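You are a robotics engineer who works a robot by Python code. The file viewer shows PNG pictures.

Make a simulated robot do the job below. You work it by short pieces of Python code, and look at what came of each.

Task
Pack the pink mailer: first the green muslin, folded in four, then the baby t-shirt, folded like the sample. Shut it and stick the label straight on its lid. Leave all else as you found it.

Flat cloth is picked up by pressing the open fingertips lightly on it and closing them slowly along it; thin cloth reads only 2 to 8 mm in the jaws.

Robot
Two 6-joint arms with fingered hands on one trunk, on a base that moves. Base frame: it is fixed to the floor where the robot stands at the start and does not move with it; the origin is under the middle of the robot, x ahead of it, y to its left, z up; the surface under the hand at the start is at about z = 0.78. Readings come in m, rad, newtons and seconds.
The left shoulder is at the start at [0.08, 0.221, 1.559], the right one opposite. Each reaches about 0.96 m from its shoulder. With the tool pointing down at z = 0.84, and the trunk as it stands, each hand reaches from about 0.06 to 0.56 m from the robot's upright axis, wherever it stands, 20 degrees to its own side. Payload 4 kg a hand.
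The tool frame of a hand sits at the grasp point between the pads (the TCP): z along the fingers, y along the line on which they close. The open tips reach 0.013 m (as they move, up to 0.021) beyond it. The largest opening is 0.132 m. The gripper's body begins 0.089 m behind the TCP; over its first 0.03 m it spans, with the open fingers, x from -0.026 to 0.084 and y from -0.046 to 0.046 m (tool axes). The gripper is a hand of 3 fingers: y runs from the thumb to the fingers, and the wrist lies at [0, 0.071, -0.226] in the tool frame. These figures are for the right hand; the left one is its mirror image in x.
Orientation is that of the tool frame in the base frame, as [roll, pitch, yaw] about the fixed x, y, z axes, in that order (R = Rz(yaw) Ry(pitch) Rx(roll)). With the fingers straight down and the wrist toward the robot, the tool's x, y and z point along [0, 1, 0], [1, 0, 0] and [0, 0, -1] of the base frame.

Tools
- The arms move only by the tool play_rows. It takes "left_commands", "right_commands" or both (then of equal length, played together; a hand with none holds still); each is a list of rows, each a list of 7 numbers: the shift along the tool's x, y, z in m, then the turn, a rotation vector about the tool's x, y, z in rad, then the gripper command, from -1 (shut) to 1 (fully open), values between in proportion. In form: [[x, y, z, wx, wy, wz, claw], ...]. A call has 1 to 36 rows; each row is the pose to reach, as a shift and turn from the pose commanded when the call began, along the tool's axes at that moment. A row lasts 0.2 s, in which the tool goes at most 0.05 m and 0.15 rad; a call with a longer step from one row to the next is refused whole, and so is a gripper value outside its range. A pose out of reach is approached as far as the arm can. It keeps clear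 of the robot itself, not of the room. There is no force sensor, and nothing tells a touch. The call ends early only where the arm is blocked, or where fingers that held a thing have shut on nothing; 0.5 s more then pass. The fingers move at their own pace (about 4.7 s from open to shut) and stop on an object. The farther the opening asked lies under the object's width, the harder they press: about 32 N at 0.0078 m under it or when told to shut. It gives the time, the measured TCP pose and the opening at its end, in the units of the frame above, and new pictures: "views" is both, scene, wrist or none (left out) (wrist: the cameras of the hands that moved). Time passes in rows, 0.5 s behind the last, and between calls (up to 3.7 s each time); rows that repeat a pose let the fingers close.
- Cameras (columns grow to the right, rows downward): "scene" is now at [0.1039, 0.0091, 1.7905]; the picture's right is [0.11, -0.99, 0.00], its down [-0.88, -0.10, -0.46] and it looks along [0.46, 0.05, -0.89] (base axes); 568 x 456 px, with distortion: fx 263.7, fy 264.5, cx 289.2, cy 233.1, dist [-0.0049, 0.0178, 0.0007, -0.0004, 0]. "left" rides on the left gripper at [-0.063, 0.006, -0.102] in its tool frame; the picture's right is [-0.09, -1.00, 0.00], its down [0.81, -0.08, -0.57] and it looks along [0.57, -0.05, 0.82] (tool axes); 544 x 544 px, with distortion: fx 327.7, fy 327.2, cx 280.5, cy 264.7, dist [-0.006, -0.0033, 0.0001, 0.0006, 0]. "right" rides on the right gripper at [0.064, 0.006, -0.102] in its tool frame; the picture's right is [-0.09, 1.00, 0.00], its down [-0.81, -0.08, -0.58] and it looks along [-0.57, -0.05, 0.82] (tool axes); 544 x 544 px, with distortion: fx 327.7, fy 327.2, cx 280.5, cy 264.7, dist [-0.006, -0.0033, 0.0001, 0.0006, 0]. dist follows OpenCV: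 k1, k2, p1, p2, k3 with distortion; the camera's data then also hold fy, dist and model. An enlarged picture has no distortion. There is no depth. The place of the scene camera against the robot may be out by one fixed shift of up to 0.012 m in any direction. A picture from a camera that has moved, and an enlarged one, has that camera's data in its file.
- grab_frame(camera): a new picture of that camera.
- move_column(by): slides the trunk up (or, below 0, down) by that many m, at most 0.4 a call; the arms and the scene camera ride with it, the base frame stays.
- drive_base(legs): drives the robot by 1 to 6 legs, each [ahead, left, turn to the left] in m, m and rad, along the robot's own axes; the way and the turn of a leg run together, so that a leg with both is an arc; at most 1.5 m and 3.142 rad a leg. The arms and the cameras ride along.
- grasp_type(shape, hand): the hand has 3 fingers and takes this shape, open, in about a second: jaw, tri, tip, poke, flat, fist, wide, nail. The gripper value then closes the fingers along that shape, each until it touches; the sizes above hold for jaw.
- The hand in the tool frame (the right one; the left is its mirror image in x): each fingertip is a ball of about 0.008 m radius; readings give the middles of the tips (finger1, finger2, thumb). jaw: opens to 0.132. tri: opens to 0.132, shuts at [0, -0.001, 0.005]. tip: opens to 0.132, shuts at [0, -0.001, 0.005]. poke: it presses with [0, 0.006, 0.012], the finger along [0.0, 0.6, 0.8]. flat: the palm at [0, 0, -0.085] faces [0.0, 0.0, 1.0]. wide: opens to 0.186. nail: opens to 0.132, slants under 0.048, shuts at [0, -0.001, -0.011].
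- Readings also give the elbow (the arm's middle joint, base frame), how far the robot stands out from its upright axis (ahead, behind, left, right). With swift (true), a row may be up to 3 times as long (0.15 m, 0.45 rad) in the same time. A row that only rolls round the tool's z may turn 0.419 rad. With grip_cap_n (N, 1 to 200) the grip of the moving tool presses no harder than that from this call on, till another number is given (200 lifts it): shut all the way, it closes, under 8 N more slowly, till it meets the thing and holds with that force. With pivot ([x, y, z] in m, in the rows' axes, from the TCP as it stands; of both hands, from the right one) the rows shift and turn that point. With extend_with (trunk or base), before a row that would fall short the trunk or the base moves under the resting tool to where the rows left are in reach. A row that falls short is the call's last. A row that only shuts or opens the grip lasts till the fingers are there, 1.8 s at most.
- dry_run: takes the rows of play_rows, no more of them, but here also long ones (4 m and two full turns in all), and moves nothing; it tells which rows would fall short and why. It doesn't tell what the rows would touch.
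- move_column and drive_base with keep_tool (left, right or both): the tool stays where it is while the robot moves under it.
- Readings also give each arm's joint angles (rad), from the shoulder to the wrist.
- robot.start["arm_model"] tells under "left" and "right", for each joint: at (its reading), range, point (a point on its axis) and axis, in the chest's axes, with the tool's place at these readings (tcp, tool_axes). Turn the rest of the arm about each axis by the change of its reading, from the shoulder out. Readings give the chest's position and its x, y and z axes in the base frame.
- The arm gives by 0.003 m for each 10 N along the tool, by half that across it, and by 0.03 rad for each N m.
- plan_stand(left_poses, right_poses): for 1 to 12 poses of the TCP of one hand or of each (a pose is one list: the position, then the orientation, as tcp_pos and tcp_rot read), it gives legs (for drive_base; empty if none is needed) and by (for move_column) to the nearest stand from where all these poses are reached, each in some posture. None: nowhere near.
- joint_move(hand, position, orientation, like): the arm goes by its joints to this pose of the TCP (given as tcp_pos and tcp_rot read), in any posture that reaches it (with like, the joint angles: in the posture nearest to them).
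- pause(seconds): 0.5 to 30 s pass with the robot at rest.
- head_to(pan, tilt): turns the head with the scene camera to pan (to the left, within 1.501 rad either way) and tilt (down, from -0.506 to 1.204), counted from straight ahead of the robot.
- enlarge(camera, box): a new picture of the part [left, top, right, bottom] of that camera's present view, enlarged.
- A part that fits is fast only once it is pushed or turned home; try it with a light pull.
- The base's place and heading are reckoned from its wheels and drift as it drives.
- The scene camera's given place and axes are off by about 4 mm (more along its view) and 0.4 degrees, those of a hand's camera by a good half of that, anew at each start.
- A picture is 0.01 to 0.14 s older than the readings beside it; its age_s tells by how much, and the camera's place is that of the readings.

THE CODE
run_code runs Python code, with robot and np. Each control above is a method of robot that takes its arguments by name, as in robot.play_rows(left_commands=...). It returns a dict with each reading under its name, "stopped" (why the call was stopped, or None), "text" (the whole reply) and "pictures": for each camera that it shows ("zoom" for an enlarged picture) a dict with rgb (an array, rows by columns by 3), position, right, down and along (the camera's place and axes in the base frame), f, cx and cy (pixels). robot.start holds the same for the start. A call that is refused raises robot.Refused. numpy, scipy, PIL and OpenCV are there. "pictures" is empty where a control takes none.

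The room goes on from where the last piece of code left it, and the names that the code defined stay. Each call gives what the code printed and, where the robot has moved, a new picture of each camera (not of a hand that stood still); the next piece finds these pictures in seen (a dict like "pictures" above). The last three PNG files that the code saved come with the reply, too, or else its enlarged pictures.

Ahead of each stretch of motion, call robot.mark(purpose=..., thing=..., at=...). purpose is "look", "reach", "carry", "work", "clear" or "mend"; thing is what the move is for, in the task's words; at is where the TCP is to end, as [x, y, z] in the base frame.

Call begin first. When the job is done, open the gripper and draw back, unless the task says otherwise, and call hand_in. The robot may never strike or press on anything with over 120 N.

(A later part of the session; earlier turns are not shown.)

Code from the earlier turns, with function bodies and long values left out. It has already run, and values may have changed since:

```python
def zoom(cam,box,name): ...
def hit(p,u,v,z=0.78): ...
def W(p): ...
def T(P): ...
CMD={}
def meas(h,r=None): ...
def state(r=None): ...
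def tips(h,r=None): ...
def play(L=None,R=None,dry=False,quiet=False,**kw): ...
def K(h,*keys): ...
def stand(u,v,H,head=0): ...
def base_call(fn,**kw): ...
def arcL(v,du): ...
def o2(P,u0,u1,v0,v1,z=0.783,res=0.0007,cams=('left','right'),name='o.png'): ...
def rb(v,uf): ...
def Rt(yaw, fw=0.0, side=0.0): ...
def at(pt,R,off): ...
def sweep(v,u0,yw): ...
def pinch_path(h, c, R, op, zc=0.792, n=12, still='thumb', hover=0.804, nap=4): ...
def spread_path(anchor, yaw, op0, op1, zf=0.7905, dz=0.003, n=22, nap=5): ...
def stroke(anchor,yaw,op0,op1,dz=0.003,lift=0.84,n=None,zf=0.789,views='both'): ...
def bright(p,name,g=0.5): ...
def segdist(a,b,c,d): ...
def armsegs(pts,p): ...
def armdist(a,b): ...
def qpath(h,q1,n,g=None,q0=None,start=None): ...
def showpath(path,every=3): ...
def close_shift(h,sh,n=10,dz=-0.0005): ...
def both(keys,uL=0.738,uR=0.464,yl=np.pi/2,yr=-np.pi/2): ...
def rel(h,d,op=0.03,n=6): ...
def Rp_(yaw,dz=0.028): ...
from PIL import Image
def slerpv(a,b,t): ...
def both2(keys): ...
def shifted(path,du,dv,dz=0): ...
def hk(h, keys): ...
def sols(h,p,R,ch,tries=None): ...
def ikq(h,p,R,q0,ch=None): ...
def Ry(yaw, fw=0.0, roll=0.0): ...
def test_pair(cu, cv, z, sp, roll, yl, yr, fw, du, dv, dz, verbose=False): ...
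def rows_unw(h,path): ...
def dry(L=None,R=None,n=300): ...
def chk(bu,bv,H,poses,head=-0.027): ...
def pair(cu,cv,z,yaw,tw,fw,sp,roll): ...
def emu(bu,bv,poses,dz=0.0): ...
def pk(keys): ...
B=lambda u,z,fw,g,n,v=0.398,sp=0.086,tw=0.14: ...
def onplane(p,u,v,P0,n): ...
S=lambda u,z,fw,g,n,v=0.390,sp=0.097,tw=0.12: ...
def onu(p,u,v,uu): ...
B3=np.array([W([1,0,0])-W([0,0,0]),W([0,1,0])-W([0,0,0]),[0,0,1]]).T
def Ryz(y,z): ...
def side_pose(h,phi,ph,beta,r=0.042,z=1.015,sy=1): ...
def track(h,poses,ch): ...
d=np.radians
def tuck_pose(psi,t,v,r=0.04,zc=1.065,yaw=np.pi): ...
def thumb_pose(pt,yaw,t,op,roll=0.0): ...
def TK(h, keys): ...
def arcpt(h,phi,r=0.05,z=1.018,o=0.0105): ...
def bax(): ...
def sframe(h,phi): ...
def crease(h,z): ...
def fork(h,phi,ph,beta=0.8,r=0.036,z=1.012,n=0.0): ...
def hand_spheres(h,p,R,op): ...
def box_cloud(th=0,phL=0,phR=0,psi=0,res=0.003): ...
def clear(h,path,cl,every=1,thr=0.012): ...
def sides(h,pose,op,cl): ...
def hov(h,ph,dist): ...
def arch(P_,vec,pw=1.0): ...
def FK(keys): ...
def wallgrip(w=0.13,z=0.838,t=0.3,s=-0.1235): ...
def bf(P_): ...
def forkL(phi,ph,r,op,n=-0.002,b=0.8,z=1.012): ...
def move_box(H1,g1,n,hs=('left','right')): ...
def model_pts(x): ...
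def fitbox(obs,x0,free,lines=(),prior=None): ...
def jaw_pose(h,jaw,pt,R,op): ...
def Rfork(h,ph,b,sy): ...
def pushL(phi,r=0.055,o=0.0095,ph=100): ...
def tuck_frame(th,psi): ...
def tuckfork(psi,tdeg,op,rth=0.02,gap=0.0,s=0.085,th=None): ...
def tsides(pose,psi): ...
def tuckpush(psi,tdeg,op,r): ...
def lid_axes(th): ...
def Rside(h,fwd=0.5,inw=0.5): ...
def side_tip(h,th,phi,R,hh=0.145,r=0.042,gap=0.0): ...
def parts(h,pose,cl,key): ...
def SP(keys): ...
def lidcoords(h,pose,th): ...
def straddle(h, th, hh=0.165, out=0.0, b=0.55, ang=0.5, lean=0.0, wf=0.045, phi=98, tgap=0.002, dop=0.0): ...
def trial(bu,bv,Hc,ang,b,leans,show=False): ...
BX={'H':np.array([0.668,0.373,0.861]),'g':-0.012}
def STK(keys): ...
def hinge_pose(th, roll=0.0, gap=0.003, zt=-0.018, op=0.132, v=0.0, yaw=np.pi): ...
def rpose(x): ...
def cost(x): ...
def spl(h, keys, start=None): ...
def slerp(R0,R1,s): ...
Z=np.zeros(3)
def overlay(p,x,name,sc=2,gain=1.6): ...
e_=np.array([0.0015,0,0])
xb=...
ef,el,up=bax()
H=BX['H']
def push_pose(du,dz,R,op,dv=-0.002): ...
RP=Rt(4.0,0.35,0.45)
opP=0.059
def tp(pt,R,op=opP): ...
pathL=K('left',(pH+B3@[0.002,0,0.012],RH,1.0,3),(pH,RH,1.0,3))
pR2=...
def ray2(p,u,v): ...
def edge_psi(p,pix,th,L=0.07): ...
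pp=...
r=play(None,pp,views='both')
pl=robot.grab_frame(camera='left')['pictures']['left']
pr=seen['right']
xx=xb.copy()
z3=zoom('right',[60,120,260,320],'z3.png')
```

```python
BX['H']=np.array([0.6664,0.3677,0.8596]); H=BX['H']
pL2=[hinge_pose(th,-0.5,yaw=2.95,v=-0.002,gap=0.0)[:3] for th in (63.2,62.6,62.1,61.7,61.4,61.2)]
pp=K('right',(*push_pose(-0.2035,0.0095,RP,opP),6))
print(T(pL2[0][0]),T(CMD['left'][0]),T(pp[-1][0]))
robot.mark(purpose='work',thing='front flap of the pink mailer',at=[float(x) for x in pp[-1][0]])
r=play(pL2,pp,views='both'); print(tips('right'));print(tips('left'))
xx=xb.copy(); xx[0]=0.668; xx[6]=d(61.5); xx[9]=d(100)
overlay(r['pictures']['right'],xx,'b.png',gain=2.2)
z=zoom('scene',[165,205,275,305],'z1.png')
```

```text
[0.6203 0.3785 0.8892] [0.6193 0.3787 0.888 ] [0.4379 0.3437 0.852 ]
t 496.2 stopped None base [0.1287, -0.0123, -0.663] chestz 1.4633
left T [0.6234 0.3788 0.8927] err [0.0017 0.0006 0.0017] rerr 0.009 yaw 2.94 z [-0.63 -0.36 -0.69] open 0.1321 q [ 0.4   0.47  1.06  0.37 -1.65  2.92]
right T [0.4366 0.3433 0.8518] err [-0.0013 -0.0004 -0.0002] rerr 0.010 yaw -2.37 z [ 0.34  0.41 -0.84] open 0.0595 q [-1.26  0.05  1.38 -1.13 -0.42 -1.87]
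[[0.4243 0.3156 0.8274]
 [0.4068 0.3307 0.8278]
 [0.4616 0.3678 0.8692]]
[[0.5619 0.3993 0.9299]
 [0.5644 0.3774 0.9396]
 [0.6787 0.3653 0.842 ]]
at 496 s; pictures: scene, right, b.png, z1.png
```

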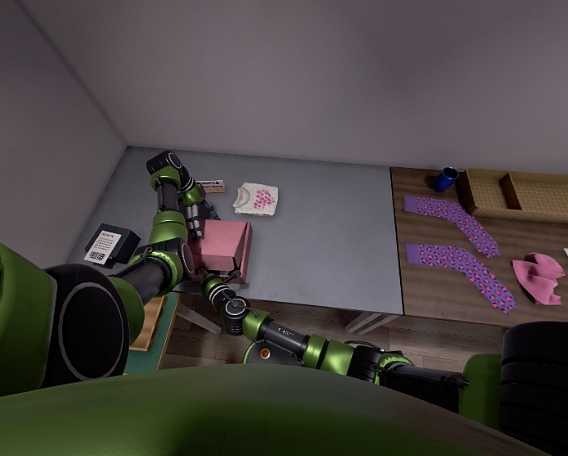

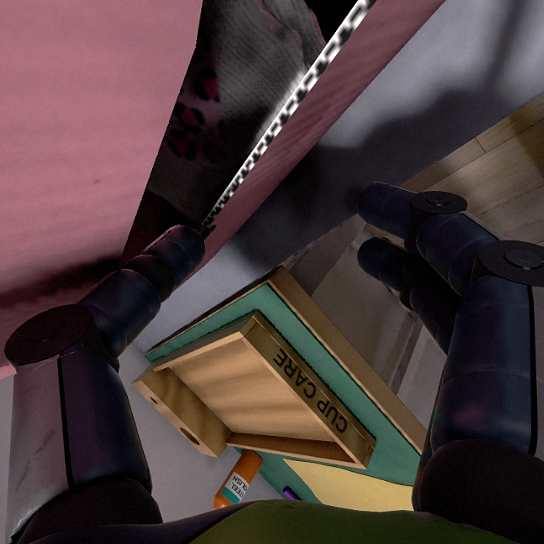

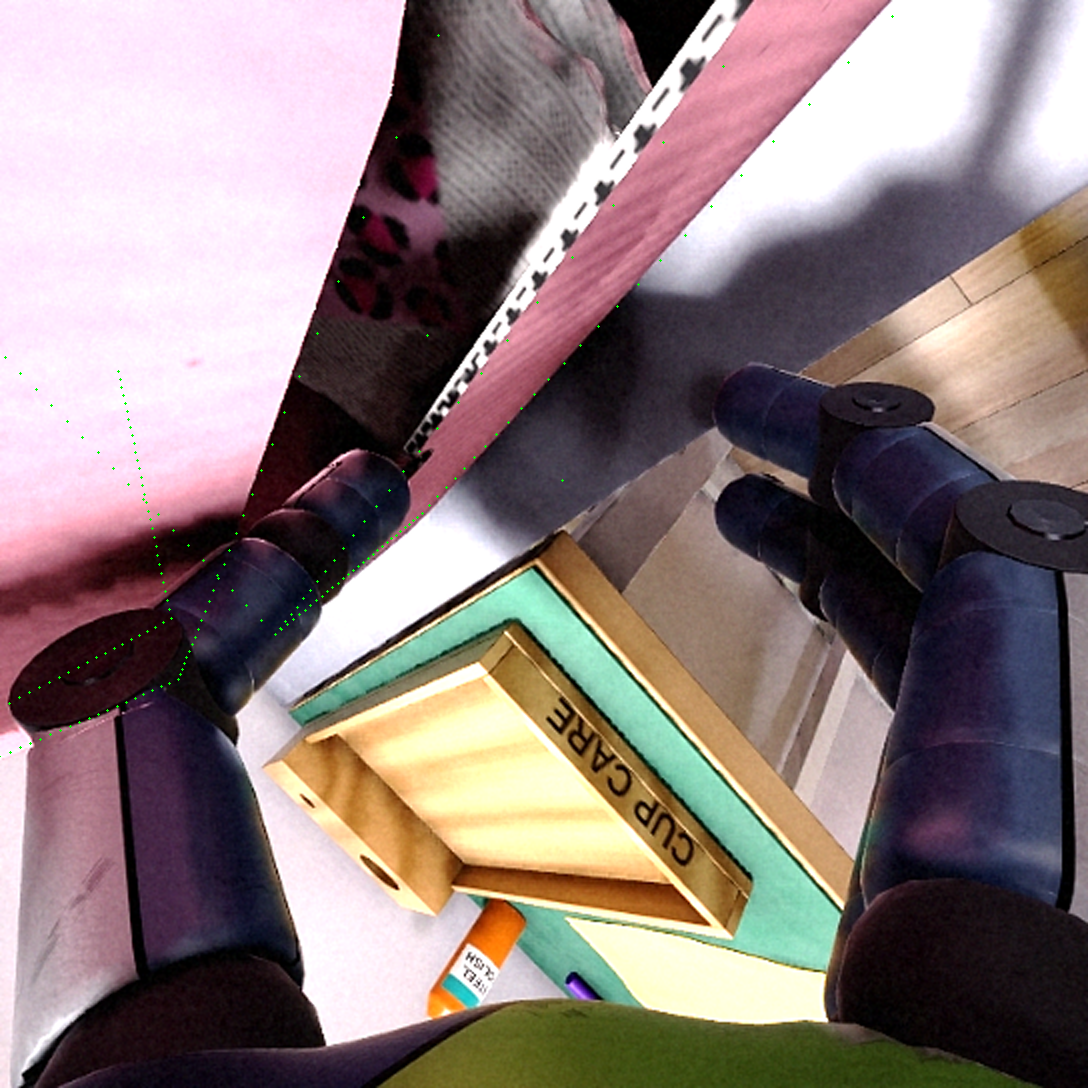

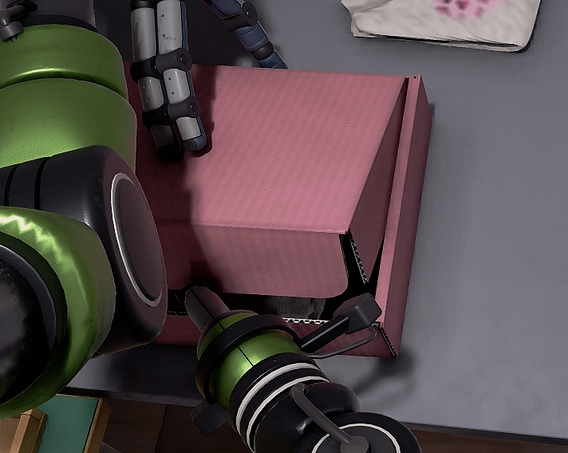

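```python
pL3=[hinge_pose(th,-0.5,yaw=2.95,v=-0.002,gap=0.0)[:3] for th in np.linspace(61.2,75,9)[1:]]
robot.mark(purpose='work',thing='pink mailer lid',at=[float(x) for x in pL3[-1][0]])
r=play(pL3,None,views='both'); print(tips('right'));print(tips('left'))
pr=robot.grab_frame(camera='right')['pictures']['right']
xx=xb.copy(); xx[0]=0.669; xx[6]=d(75); xx[9]=d(102)
overlay(pr,xx,'b.png',gain=2.2)
z=zoom('scene',[165,205,275,305],'z1.png')
```

```text
t 498.3 stopped None base [0.1287, -0.0123, -0.663] chestz 1.4633
left T [0.616  0.3806 0.8831] err [0.0032 0.0006 0.0049] rerr 0.031 yaw 2.96 z [-0.5  -0.39 -0.78] open 0.1318 q [ 0.45  0.34  1.25  0.45 -1.58  2.85]
right T [0.4359 0.3427 0.848 ] err [-0.002  -0.0009 -0.004 ] rerr 0.011 yaw -2.38 z [ 0.34  0.4  -0.85] open 0.0577 q [-1.26  0.06  1.36 -1.12 -0.43 -1.88]
[[0.4232 0.3149 0.824 ]
 [0.4058 0.3301 0.8245]
 [0.4598 0.3663 0.8638]]
[[0.5447 0.4043 0.9146]
 [0.5496 0.3795 0.9187]
 [0.6797 0.3669 0.8448]]
at 498 s; pictures: scene, right, left, b.png, z1.png
```

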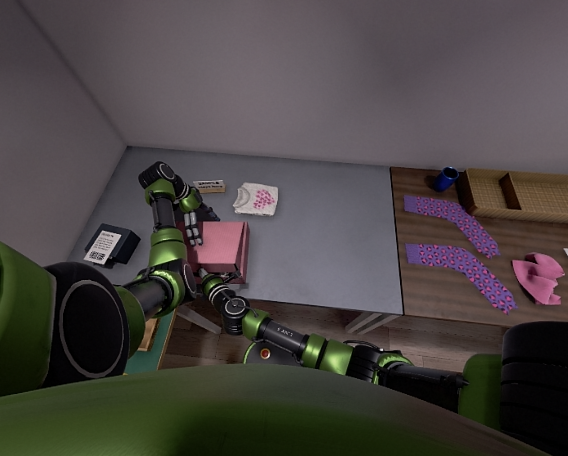

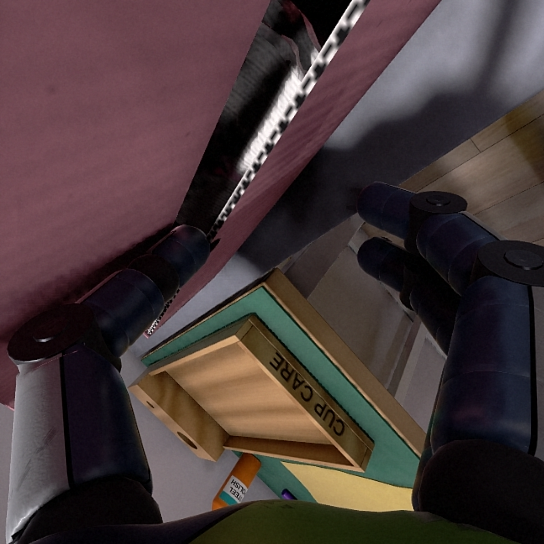

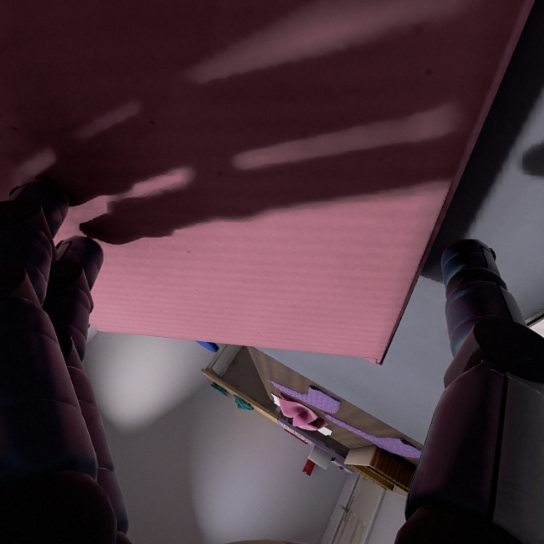

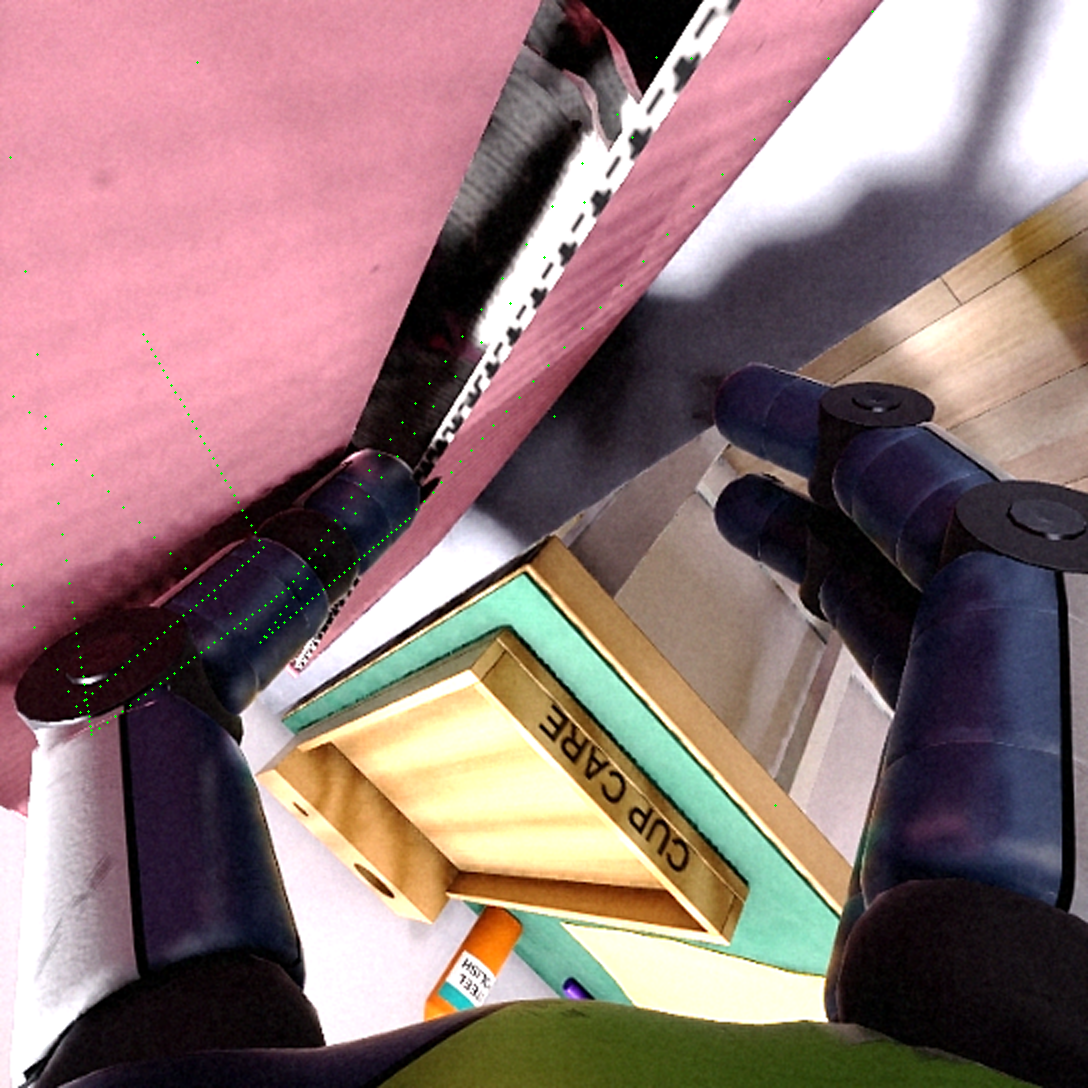

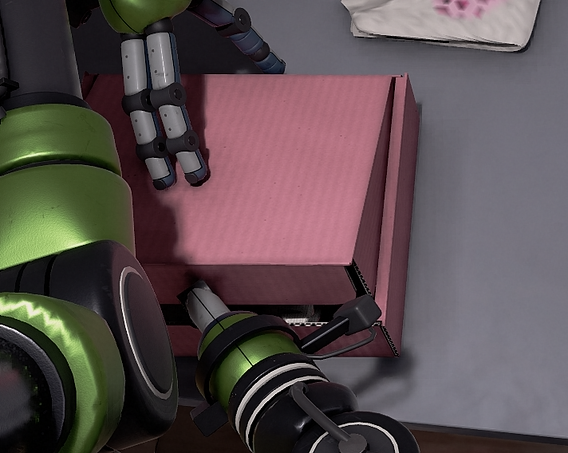

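```python
pl=seen['left']
def model2(x):
    M=model_pts(x); return M
xc=fitbox([('farR',pl,381,363,e_),('nearL',pr,147,335,Z)],np.r_[0.669,0.3677,0.8596,0,0,0,d(69),d(88),d(88),d(102)],[0,1,3,6],
  lines=[('hingeL','hingeR',pl,522,0,Z),('hingeR','creaseR',pl,120,333,np.array([0,0,0.0015])),('nearL','nearR',pr,368,2,Z),('nearL','nearR',pr,240,205,Z),('footL','footR',pr,438,2,Z),('footL','footR',pr,222,268,Z)])
overlay(pr,xc,'b.png',gain=2.2); overlay(pl,xc,'a.png',gain=2.2)
# edge height: intersect edge rays with the plane of the thumb front
gy=xc[3]; e1=np.array([np.cos(gy),np.sin(gy),0]); e2=np.array([-np.sin(gy),np.cos(gy),0])
tb=tips('right')[2]; print('thumb rel',(tb-xc[:3])@e1,(tb-xc[:3])@e2,tb[2]-xc[2])
for u,v in [(258,28),(215,125),(177,220)]:
    o,dd=ray2(pr,u,v); s_=((tb+0.008*e1-o)@e1)/(dd@e1); P_=o+s_*dd-xc[:3]; print(np.round([P_@e1,P_@e2,P_[2]],4))
```

```text
H [0.6611 0.3771 0.8596] yaw,roll,pitch,th,phL,phR,psi [  3.4   0.    0.   67.6  88.   88.  102. ] rms 0.0006
thumb rel -0.20158677641905146 0.0010682016480782507 0.004202537195596601
[-0.1936 -0.0798  0.007 ]
[-0.1936 -0.0556  0.0071]
[-0.1936 -0.0095  0.0045]
at 498 s; pictures: b.png, a.png
```

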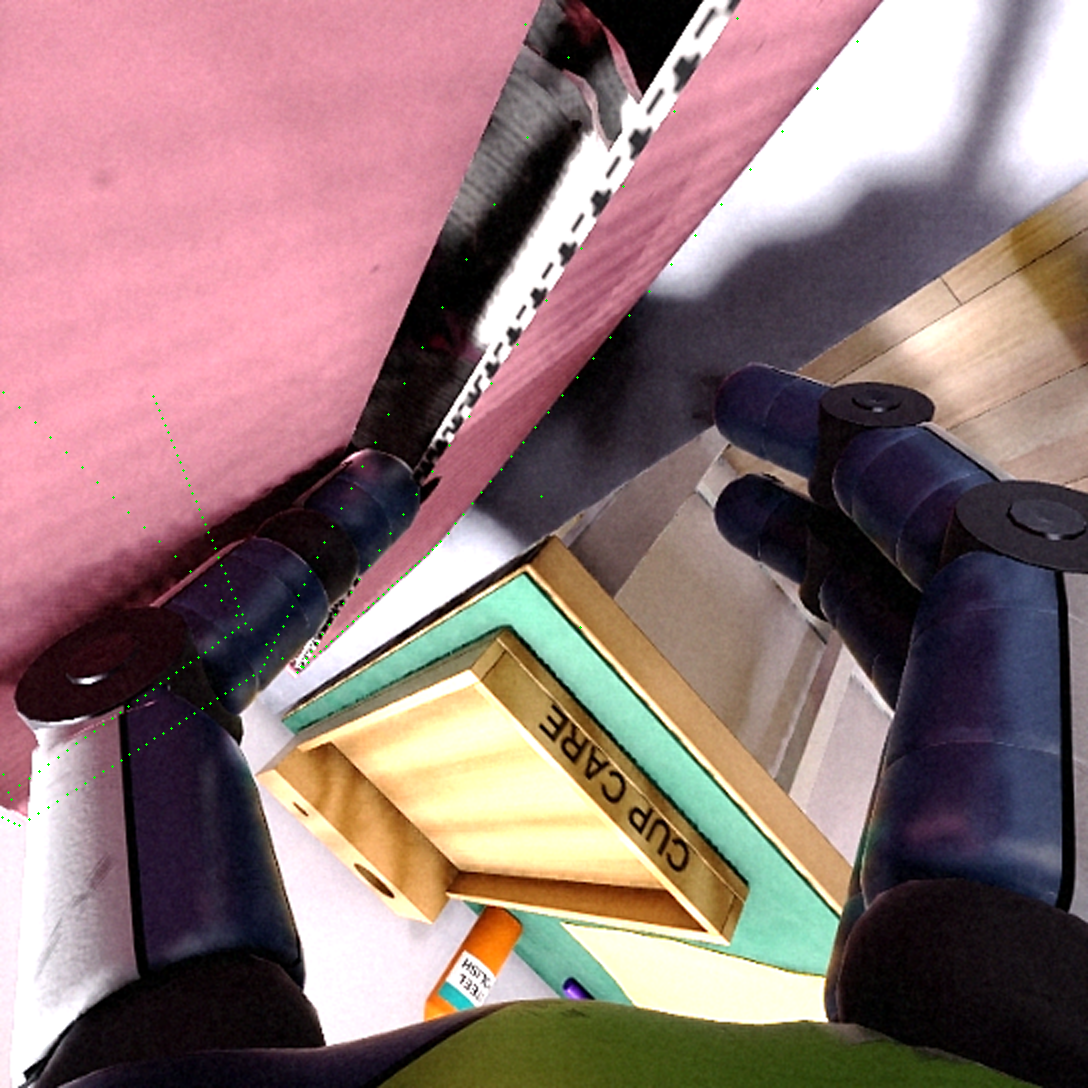

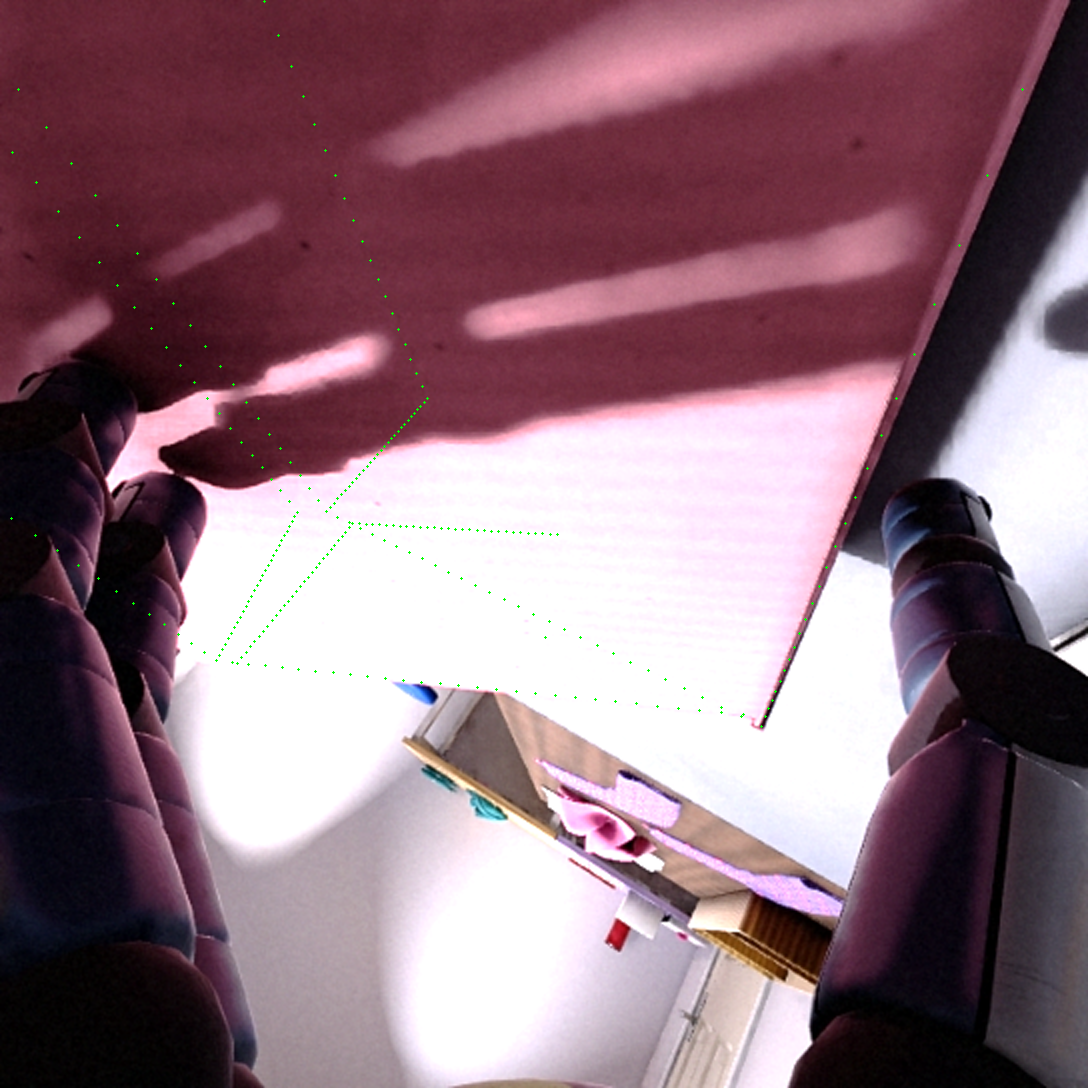

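```python
BX['H']=xc[:3].copy();BX['g']=float(xc[3]); ef,el,up=bax(); H=BX['H']
tl=tips('left'); eh,ew=lid_axes(67.6); print([( (t_-H)@eh,(t_-H)@ew,(t_-H)@el) for t_ in tl])
hf=(tl[0]-H)@eh; vf=(tl[0]-H)@el
off_fa=None
pc,Rc,_=CMD['left']
cands=[np.array([x,0.074,0.005]) for x in (-0.012,0.012)]
off_fa=min(cands,key=lambda o:T(pc+Rc@o)[2]); print('cmd finger',T(pc+Rc@off_fa))
def lid_press(th,wd=0.0095,du=0.0):
    eh,ew=lid_axes(th); pt=H+hf*eh-wd*ew+vf*el+du*ef
    R=Ry(2.95,np.interp(th,[64,75,90],[-0.62,-0.46,-0.27]),-0.5)
    return W(pt)-R@off_fa,R,1.0
for th in (75,76,82,90): 
    ps=lid_press(th); print(th,T(ps[0]+ps[1]@off_fa),T(ps[0]+ps[1]@np.array([0,-0.075,0.004])))
pL4=K('left',(*lid_press(76),4))
pr_=CMD['right']; pR4=K('right',(pr_[0]+B3@[-0.0055,0,-0.002],None,None,3))
robot.mark(purpose='work',thing='pink mailer lid',at=[float(x) for x in pL4[-1][0]])
r=play(pL4,pR4,views='both'); print(tips('right'));print(tips('left'))
z=zoom('scene',[165,205,275,305],'z1.png')
```

```text
[(np.float64(0.1268897454610877), np.float64(-0.007229729962672628), np.float64(0.034021299466870276)), (np.float64(0.12528767620373446), np.float64(-0.012273886354686516), np.float64(0.00894661381804219)), (np.float64(-0.02228424348263634), np.float64(0.006828722869067837), np.float64(-0.011287981332932842))]
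cmd finger [0.5449 0.4014 0.9021]
75 [0.5392 0.404  0.9016] [0.6713 0.3682 0.8414]
76 [0.5385 0.404  0.8995] [0.6713 0.368  0.841 ]
82 [0.535  0.4038 0.8867] [0.6717 0.367  0.8388]
90 [0.5324 0.4036 0.8691] [0.6732 0.3661 0.8357]
t 499.7 stopped None base [0.1287, -0.0123, -0.665] chestz 1.4635
left T [0.6103 0.3825 0.8838] err [0.0035 0.0001 0.0072] rerr 0.049 yaw 2.96 z [-0.5  -0.39 -0.77] open 0.1321 q [ 0.46  0.33  1.27  0.45 -1.6   2.84]
right T [0.4313 0.3419 0.8439] err [-0.0011 -0.0017 -0.0061] rerr 0.018 yaw -2.38 z [ 0.33  0.4  -0.85] open 0.0589 q [-1.28  0.06  1.36 -1.13 -0.44 -1.87]
[[0.4185 0.3139 0.8201]
 [0.4011 0.3292 0.8206]
 [0.4561 0.3657 0.8601]]
[[0.5412 0.4045 0.9124]
 [0.544  0.3813 0.9196]
 [0.6738 0.3689 0.8452]]
at 500 s; pictures: scene, right, left, z1.png
```

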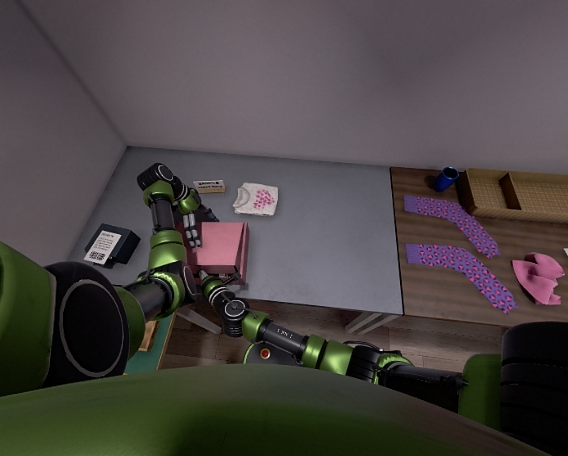

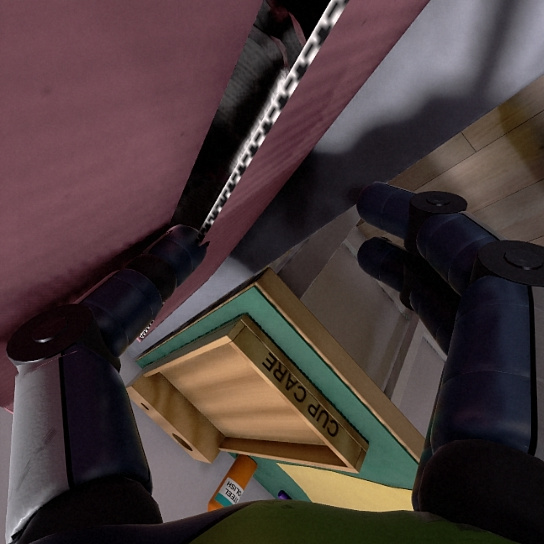

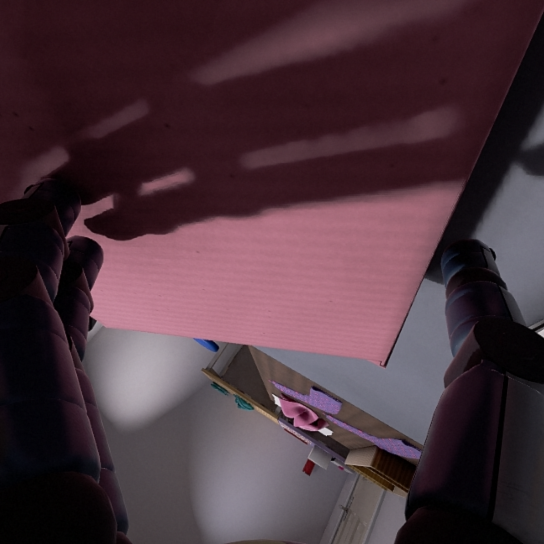

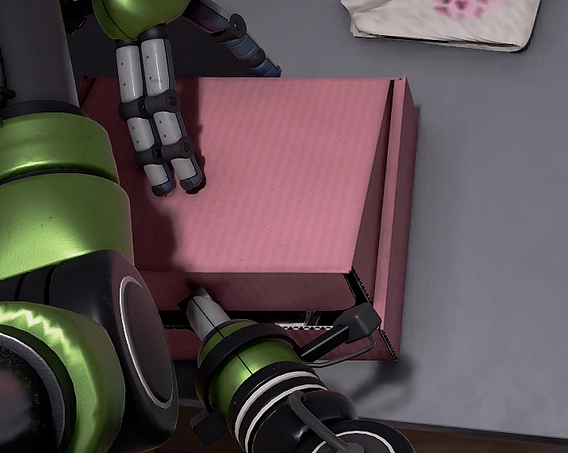

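```python
pr=seen['right'];pl=seen['left']
def zb(cam,box,name,gam=0.5):
    z=zoom(cam,box,name); a=(z['rgb']/255.)**gam; Image.fromarray((a*255).astype(np.uint8)).save(name); return z
za=zb('right',[135,185,235,285],'za.png'); zb_=zb('left',[420,220,520,320],'zb.png'); zc=zb('scene',[185,250,255,295],'zc.png',0.7)
```

```text
at 500 s; pictures: za.png, zb.png, zc.png
```

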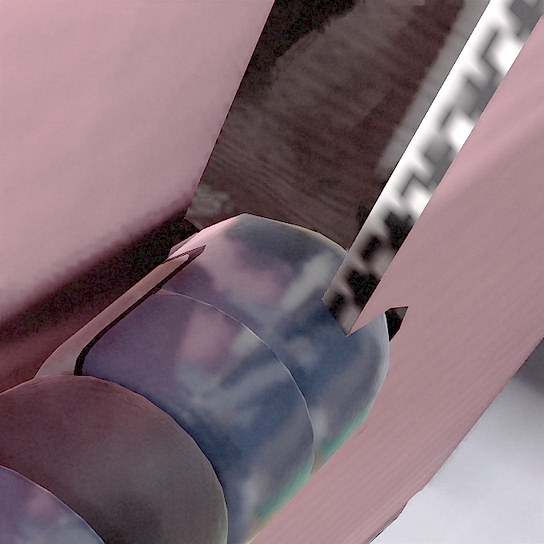

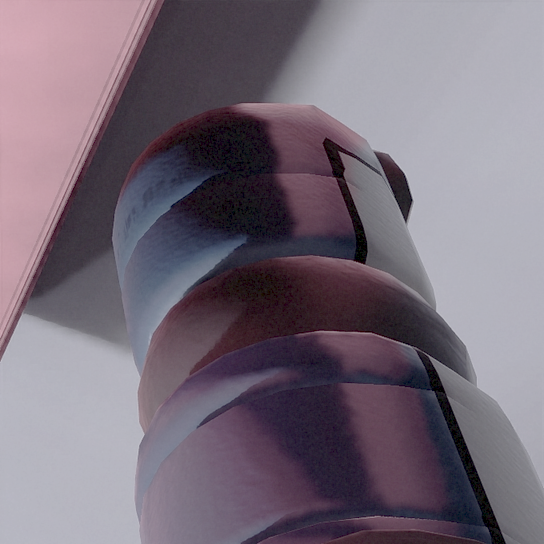

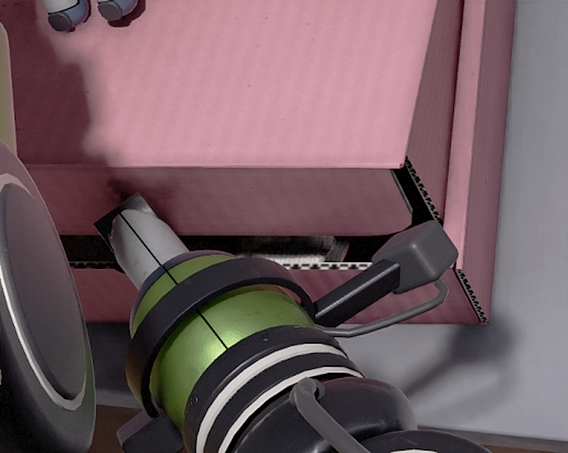

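```python
pm,Rm=meas('right')
def cam_at(p,pm,Rm,pn,Rn):
    q=dict(p); q['position']=pn+Rn@Rm.T@(np.array(p['position'])-pm)
    for k in('right','down','along'): q[k]=Rn@Rm.T@np.array(p[k])
    return q
old=cam_at(pr,pm,Rm,W([0.3703,0.3445,0.8949]),RP)
for u,v in [(176,82),(184,84),(184,95),(176,105),(164,114),(190,45),(150,150)]:
    o,dd=ray2(old,u,v); P_=o+dd*(0.4564-o[0])/dd[0]; print((u,v),np.round(P_-[0.4564,0.370,0.8596],4))
xd=fitbox([('farR',pl,384,366,e_),('nearL',pr,139,343,Z)],xc,[0,1,3,6],
  lines=[('hingeL','hingeR',pl,535,5,Z),('hingeR','creaseR',pl,120,331,np.array([0,0,0.0015])),('nearL','nearR',pr,349,2,Z),('nearL','nearR',za,540,25,Z),('nearL','nearR',za,352,330,Z),('footL','footR',pr,428,2,Z),('footL','footR',pr,222,262,Z)])
gy=xd[3]; e1=np.array([np.cos(gy),np.sin(gy),0]); e2=np.array([-np.sin(gy),np.cos(gy),0])
tb=tips('right')[2]; print('thumb rel',(tb-xd[:3])@e1,(tb-xd[:3])@e2,tb[2]-xd[2])
def uz_line(p,u,v,off=np.zeros(3)):
    o,dd=ray2(p,u,v); o=o+off-xd[:3]; return np.array([o@e1,o[2]]),np.array([dd@e1,dd[2]])
def isect(a,b):
    t=np.linalg.solve(np.array([a[1],-b[1]]).T,b[0]-a[0]); return a[0]+t[0]*a[1]
# scene offset taken from the wall top
o,dd=uz_line(zc,300,269); uw=o[0]+dd[0]*(0-o[1])/dd[1]; so_=(-0.207-uw)*e1; print('scene off',so_)
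for p_,u,v in [(za,272,2),(za,187,218),(pr,250,35)]:
    print('edge',np.round(isect(uz_line(p_,u,v),uz_line(zc,300,235,so_)),4))
o,dd=uz_line(zc,300,167,so_); th_=np.linspace(60,80,201); C_=0.2045*np.c_[-np.sin(d(th_)),np.cos(d(th_))]; print('theta from crease',th_[np.argmin(np.abs((C_-o)@np.array([dd[1],-dd[0]])))])
```

```text
(176, 82) [ 0.     -0.0075 -0.0015]
(184, 84) [ 0.     -0.0046 -0.0078]
(184, 95) [ 0.      0.0031 -0.0109]
(176, 105) [ 0.      0.0085 -0.0075]
(164, 114) [ 0.      0.0121 -0.0006]
(190, 45) [ 0.     -0.0263 -0.0024]
(150, 150) [0.     0.039  0.0011]
H [0.658  0.3796 0.8596] yaw,roll,pitch,th,phL,phR,psi [  3.5   0.    0.   68.   88.   88.  102. ] rms 0.0007
thumb rel -0.20227482532513513 -0.0015169546531876418 0.00047978698879480586
scene off [-0.0124 -0.0008 -0.    ]
edge [-0.1924 -0.0007]
edge [-0.1915 -0.0034]
edge [-0.1921 -0.0015]
theta from crease 68.9
at 500 s; pictures: none, as the robot has not moved
```

```python
pc,Rc,gc=CMD['right']; tc=T(pc+Rc@np.array([0,-(opP/2+0.009),0.004])); print(tc)
def rel(du,dz): return (pc+B3@(du*e1+np.array([0,0.0005,dz])),Rc,gc)
pR5=[rel(-0.0035,-0.002),rel(-0.007,-0.004),rel(-0.0105,-0.0072),rel(-0.014,-0.0095),rel(-0.018,-0.0105),rel(-0.023,-0.011)]
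robot.mark(purpose='work',thing='front flap of the pink mailer',at=[float(x) for x in pR5[-1][0]])
r=play(None,pR5,views='both'); print(tips('right'));print(tips('left'))
z=zoom('scene',[165,205,275,305],'z1.png')
```

```text
[0.4574 0.3678 0.8671]
t 501.6 stopped None base [0.1287, -0.0123, -0.663] chestz 1.4634
left T [0.6078 0.3826 0.8778] err [0.001  0.0001 0.0012] rerr 0.006 yaw 2.95 z [-0.47 -0.4  -0.79] open 0.1305 q [ 0.47  0.31  1.29  0.48 -1.57  2.81]
right T [0.4094 0.343  0.8398] err [-0.      0.0002  0.0008] rerr 0.003 yaw -2.38 z [ 0.35  0.41 -0.84] open 0.0605 q [-1.33  0.04  1.35 -1.24 -0.48 -1.73]
[[0.3968 0.3154 0.8155]
 [0.3794 0.3307 0.8159]
 [0.4354 0.3683 0.8576]]
[[0.5544 0.3985 0.8871]
 [0.5401 0.3823 0.9109]
 [0.6728 0.3681 0.8421]]
at 502 s; pictures: scene, right, left, z1.png
```

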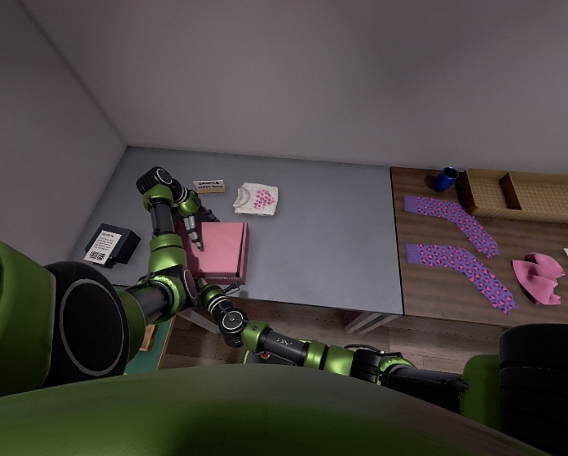

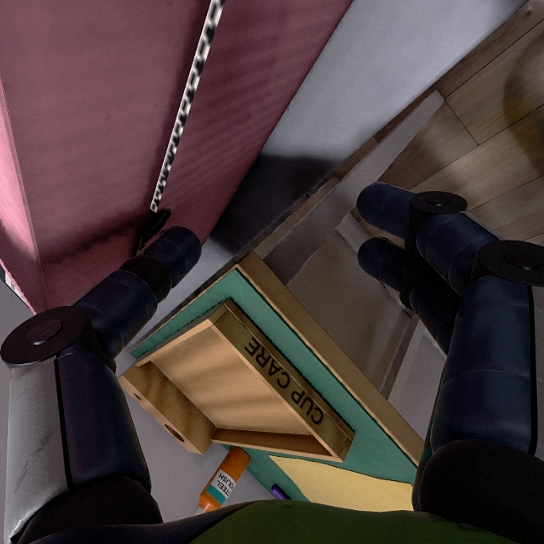

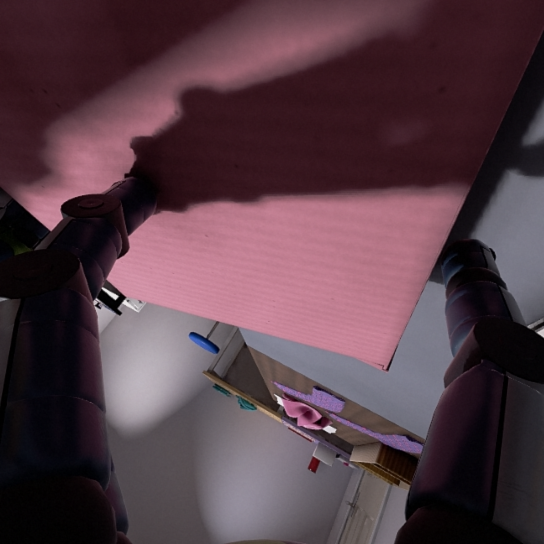

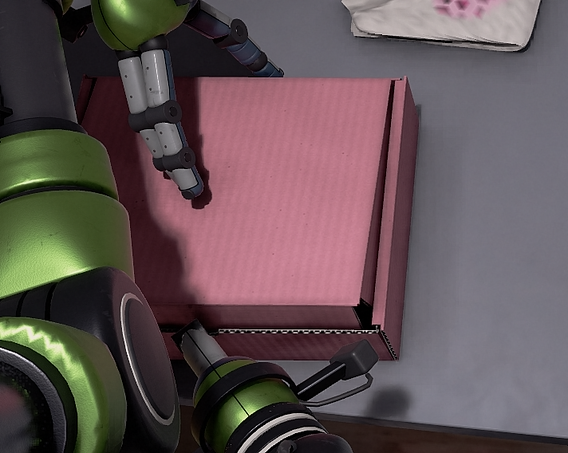

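```python
print(r['left_fingertips'],r['left_opening'],r['left_shape'])
g_=robot.grab_frame(camera='left'); print(g_.get('left_fingertips'),g_['text'][:600])
pl=seen['left'];pr=seen['right']
xe=fitbox([('farR',pl,388,371,e_)],xd,[0,1,3,6],
  lines=[('hingeL','hingeR',pl,538,35,Z),('hingeR','creaseR',pl,150,305,np.array([0,0,0.0015])),('nearL','nearR',pr,224,2,Z),('nearL','nearR',pr,158,205,Z),('footL','footR',pr,352,2,Z),('footL','footR',pr,205,240,Z),('creaseL','creaseR',pr,25,230,Z)])
```

```text
[[-0.0124, 0.0539, 0.0114], [0.0119, 0.0742, 0.0057], [0.0002, -0.0755, 0.0035]] 0.1305 jaw
None taken
H [0.6576 0.3733 0.8596] yaw,roll,pitch,th,phL,phR,psi [  3.3   0.    0.   79.4  88.   88.  102. ] rms 0.0009
at 502 s; pictures: none, as the robot has not moved
```

```python
BX['H']=xe[:3].copy();BX['g']=float(xe[3]); ef,el,up=bax(); H=BX['H']
pc,Rc,gc=CMD['left']
pL6=K('left',(pc+B3@[-0.001,0,-0.0195],None,None,5))
robot.mark(purpose='work',thing='pink mailer lid',at=[float(x) for x in pL6[-1][0]])
r=play(pL6,None,views='both'); print(tips('left'),r['left_fingertips'])
pr=robot.grab_frame(camera='right')['pictures']['right']; Image.fromarray(pr['rgb']).save('r.png')
z=zoom('scene',[165,205,275,305],'z1.png')
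```

```text
t 503.2 stopped None base [0.1287, -0.0123, -0.663] chestz 1.4634
left T [0.6064 0.3824 0.8583] err [ 0.0007 -0.0001  0.0012] rerr 0.006 yaw 2.95 z [-0.47 -0.4  -0.79] open 0.1321 q [ 0.47  0.31  1.23  0.48 -1.52  2.79]
right T [0.4096 0.3428 0.8393] err [ 0.0002 -0.      0.0003] rerr 0.002 yaw -2.38 z [ 0.34  0.41 -0.85] open 0.0598 q [-1.33  0.04  1.35 -1.24 -0.48 -1.73]
[[0.5368 0.4036 0.8821]
 [0.5387 0.3819 0.8914]
 [0.6715 0.368  0.8226]] [[-0.0117, 0.0755, 0.0053], [0.0119, 0.0742, 0.0057], [0.0002, -0.0755, 0.0035]]
at 503 s; pictures: scene, left, r.png, z1.png
```

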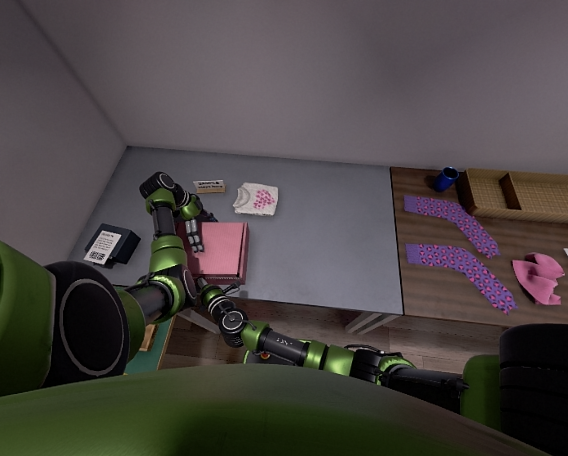

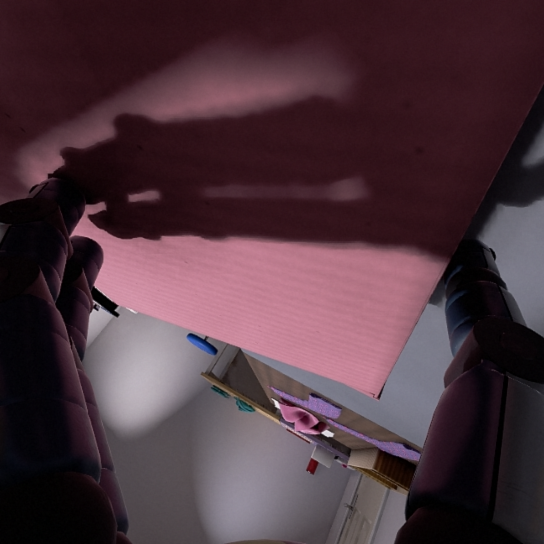

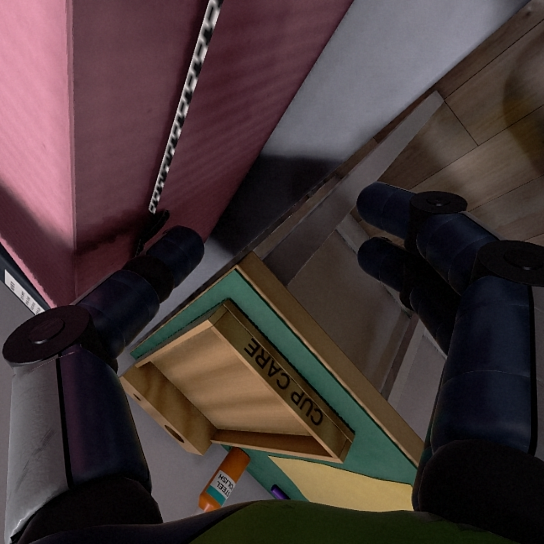

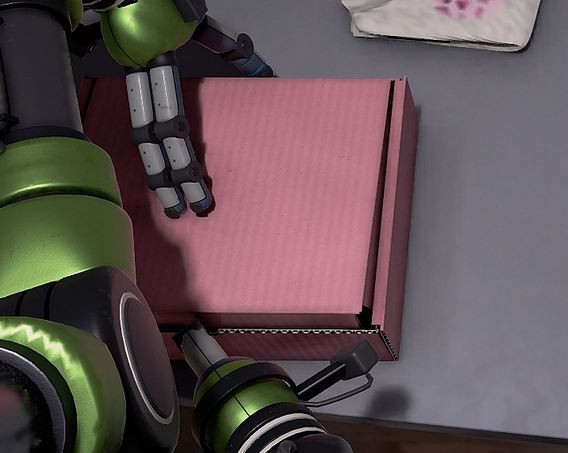

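```python
tl=tips('left'); eh,ew=lid_axes(83.5); hf=(tl[0]-H)@eh; vf=(tl[0]-H)@el; print(hf,vf,(tl[0]-H)@ew)
ps=lid_press(90.8,wd=0.0092); print(T(ps[0]+ps[1]@off_fa),T(ps[0]+ps[1]@np.array([0,-0.075,0.004])))
pL7=K('left',(*ps,5))
robot.mark(purpose='work',thing='pink mailer lid',at=[float(x) for x in pL7[-1][0]])
r=play(pL7,None,views='both'); print(tips('left'),r['left_fingertips'])
pr=robot.grab_frame(camera='right')['pictures']['right']; Image.fromarray(pr['rgb']).save('r.png')
z=zoom('scene',[165,205,275,305],'z1.png')
```

```text
0.12062507984899677 0.03719370660676981 -0.008948036710588896
[0.5349 0.4035 0.8671] [0.6757 0.3659 0.8338]
t 504.6 stopped None base [0.1287, -0.0123, -0.663] chestz 1.4634
left T [0.6067 0.3818 0.8578] err [0.0007 0.0004 0.0006] rerr 0.009 yaw 2.95 z [-0.33 -0.43 -0.84] open 0.1318 q [ 0.52  0.22  1.35  0.59 -1.45  2.69]
right T [0.4093 0.3427 0.8393] err [-0.0001 -0.0001  0.0003] rerr 0.003 yaw -2.38 z [ 0.35  0.41 -0.84] open 0.0598 q [-1.33  0.04  1.35 -1.24 -0.48 -1.73]
[[0.5363 0.4045 0.8686]
 [0.5344 0.3825 0.8789]
 [0.6768 0.3663 0.8342]] [[-0.0125, 0.0736, 0.0044], [0.0119, 0.0742, 0.0057], [0.0002, -0.0755, 0.0035]]
at 505 s; pictures: scene, left, r.png, z1.png
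```

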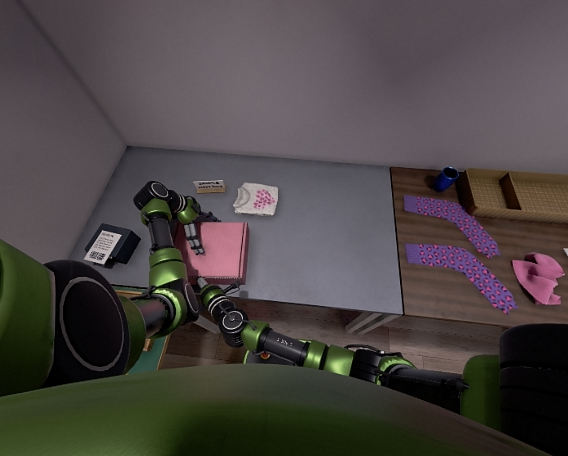

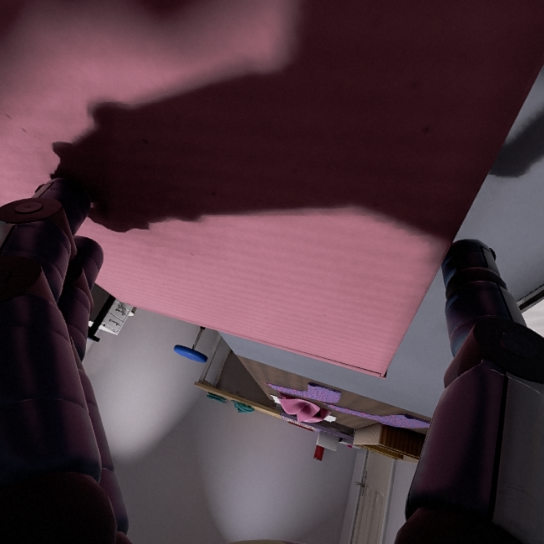

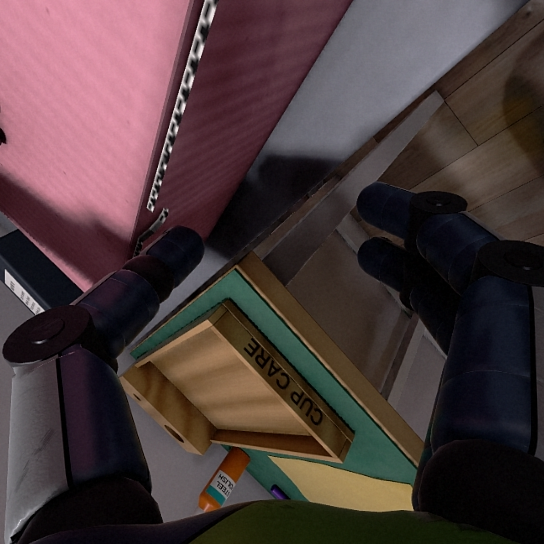

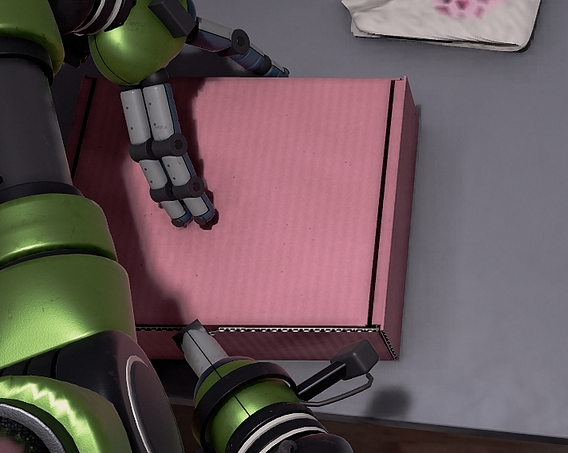

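```python
zr=zb('right',[110,60,230,180],'zr.png',0.7)
xd=xe; e1,e2=ef,el
for nm,u,v in [('crease',189,2),('crease',160,130),('crease',134,238),('wall outer',219,2),('wall outer',157,200),('wall inner',205,2),('wall inner',150,200)]:
    o,dd=uz_line(pr,u,v); print(nm,np.round(o,3),'u at z=0: %.4f'%(o[0]-o[1]*dd[0]/dd[1]),'z at u=-0.2025: %.4f'%(o[1]+(-0.2025-o[0])*dd[1]/dd[0]))
```

```text
crease [-0.248  0.06 ] u at z=0: -0.2023 z at u=-0.2025: 0.0003
crease [-0.248  0.06 ] u at z=0: -0.2033 z at u=-0.2025: -0.0010
crease [-0.248  0.06 ] u at z=0: -0.2042 z at u=-0.2025: -0.0023
wall outer [-0.248  0.06 ] u at z=0: -0.2084 z at u=-0.2025: -0.0089
wall outer [-0.248  0.06 ] u at z=0: -0.2089 z at u=-0.2025: -0.0097
wall inner [-0.248  0.06 ] u at z=0: -0.2056 z at u=-0.2025: -0.0044
wall inner [-0.248  0.06 ] u at z=0: -0.2064 z at u=-0.2025: -0.0055
at 505 s; pictures: zr.png
```

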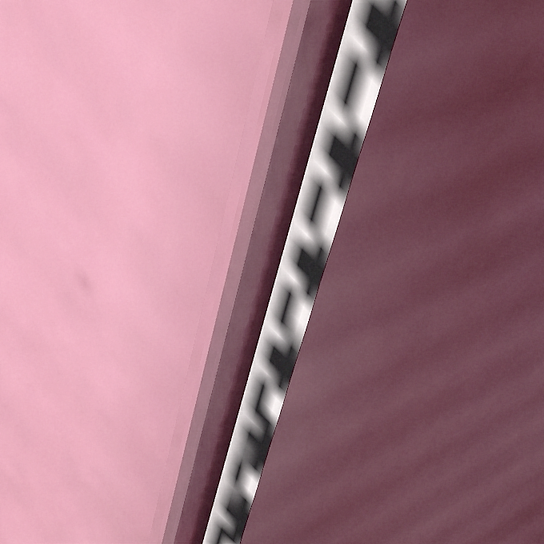

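```python
zs=zb('scene',[70,205,160,295],'zs.png',0.7)
zr=zb('right',[0,215,110,325],'zr.png',0.6)
```

```text
at 505 s; pictures: zs.png, zr.png
```

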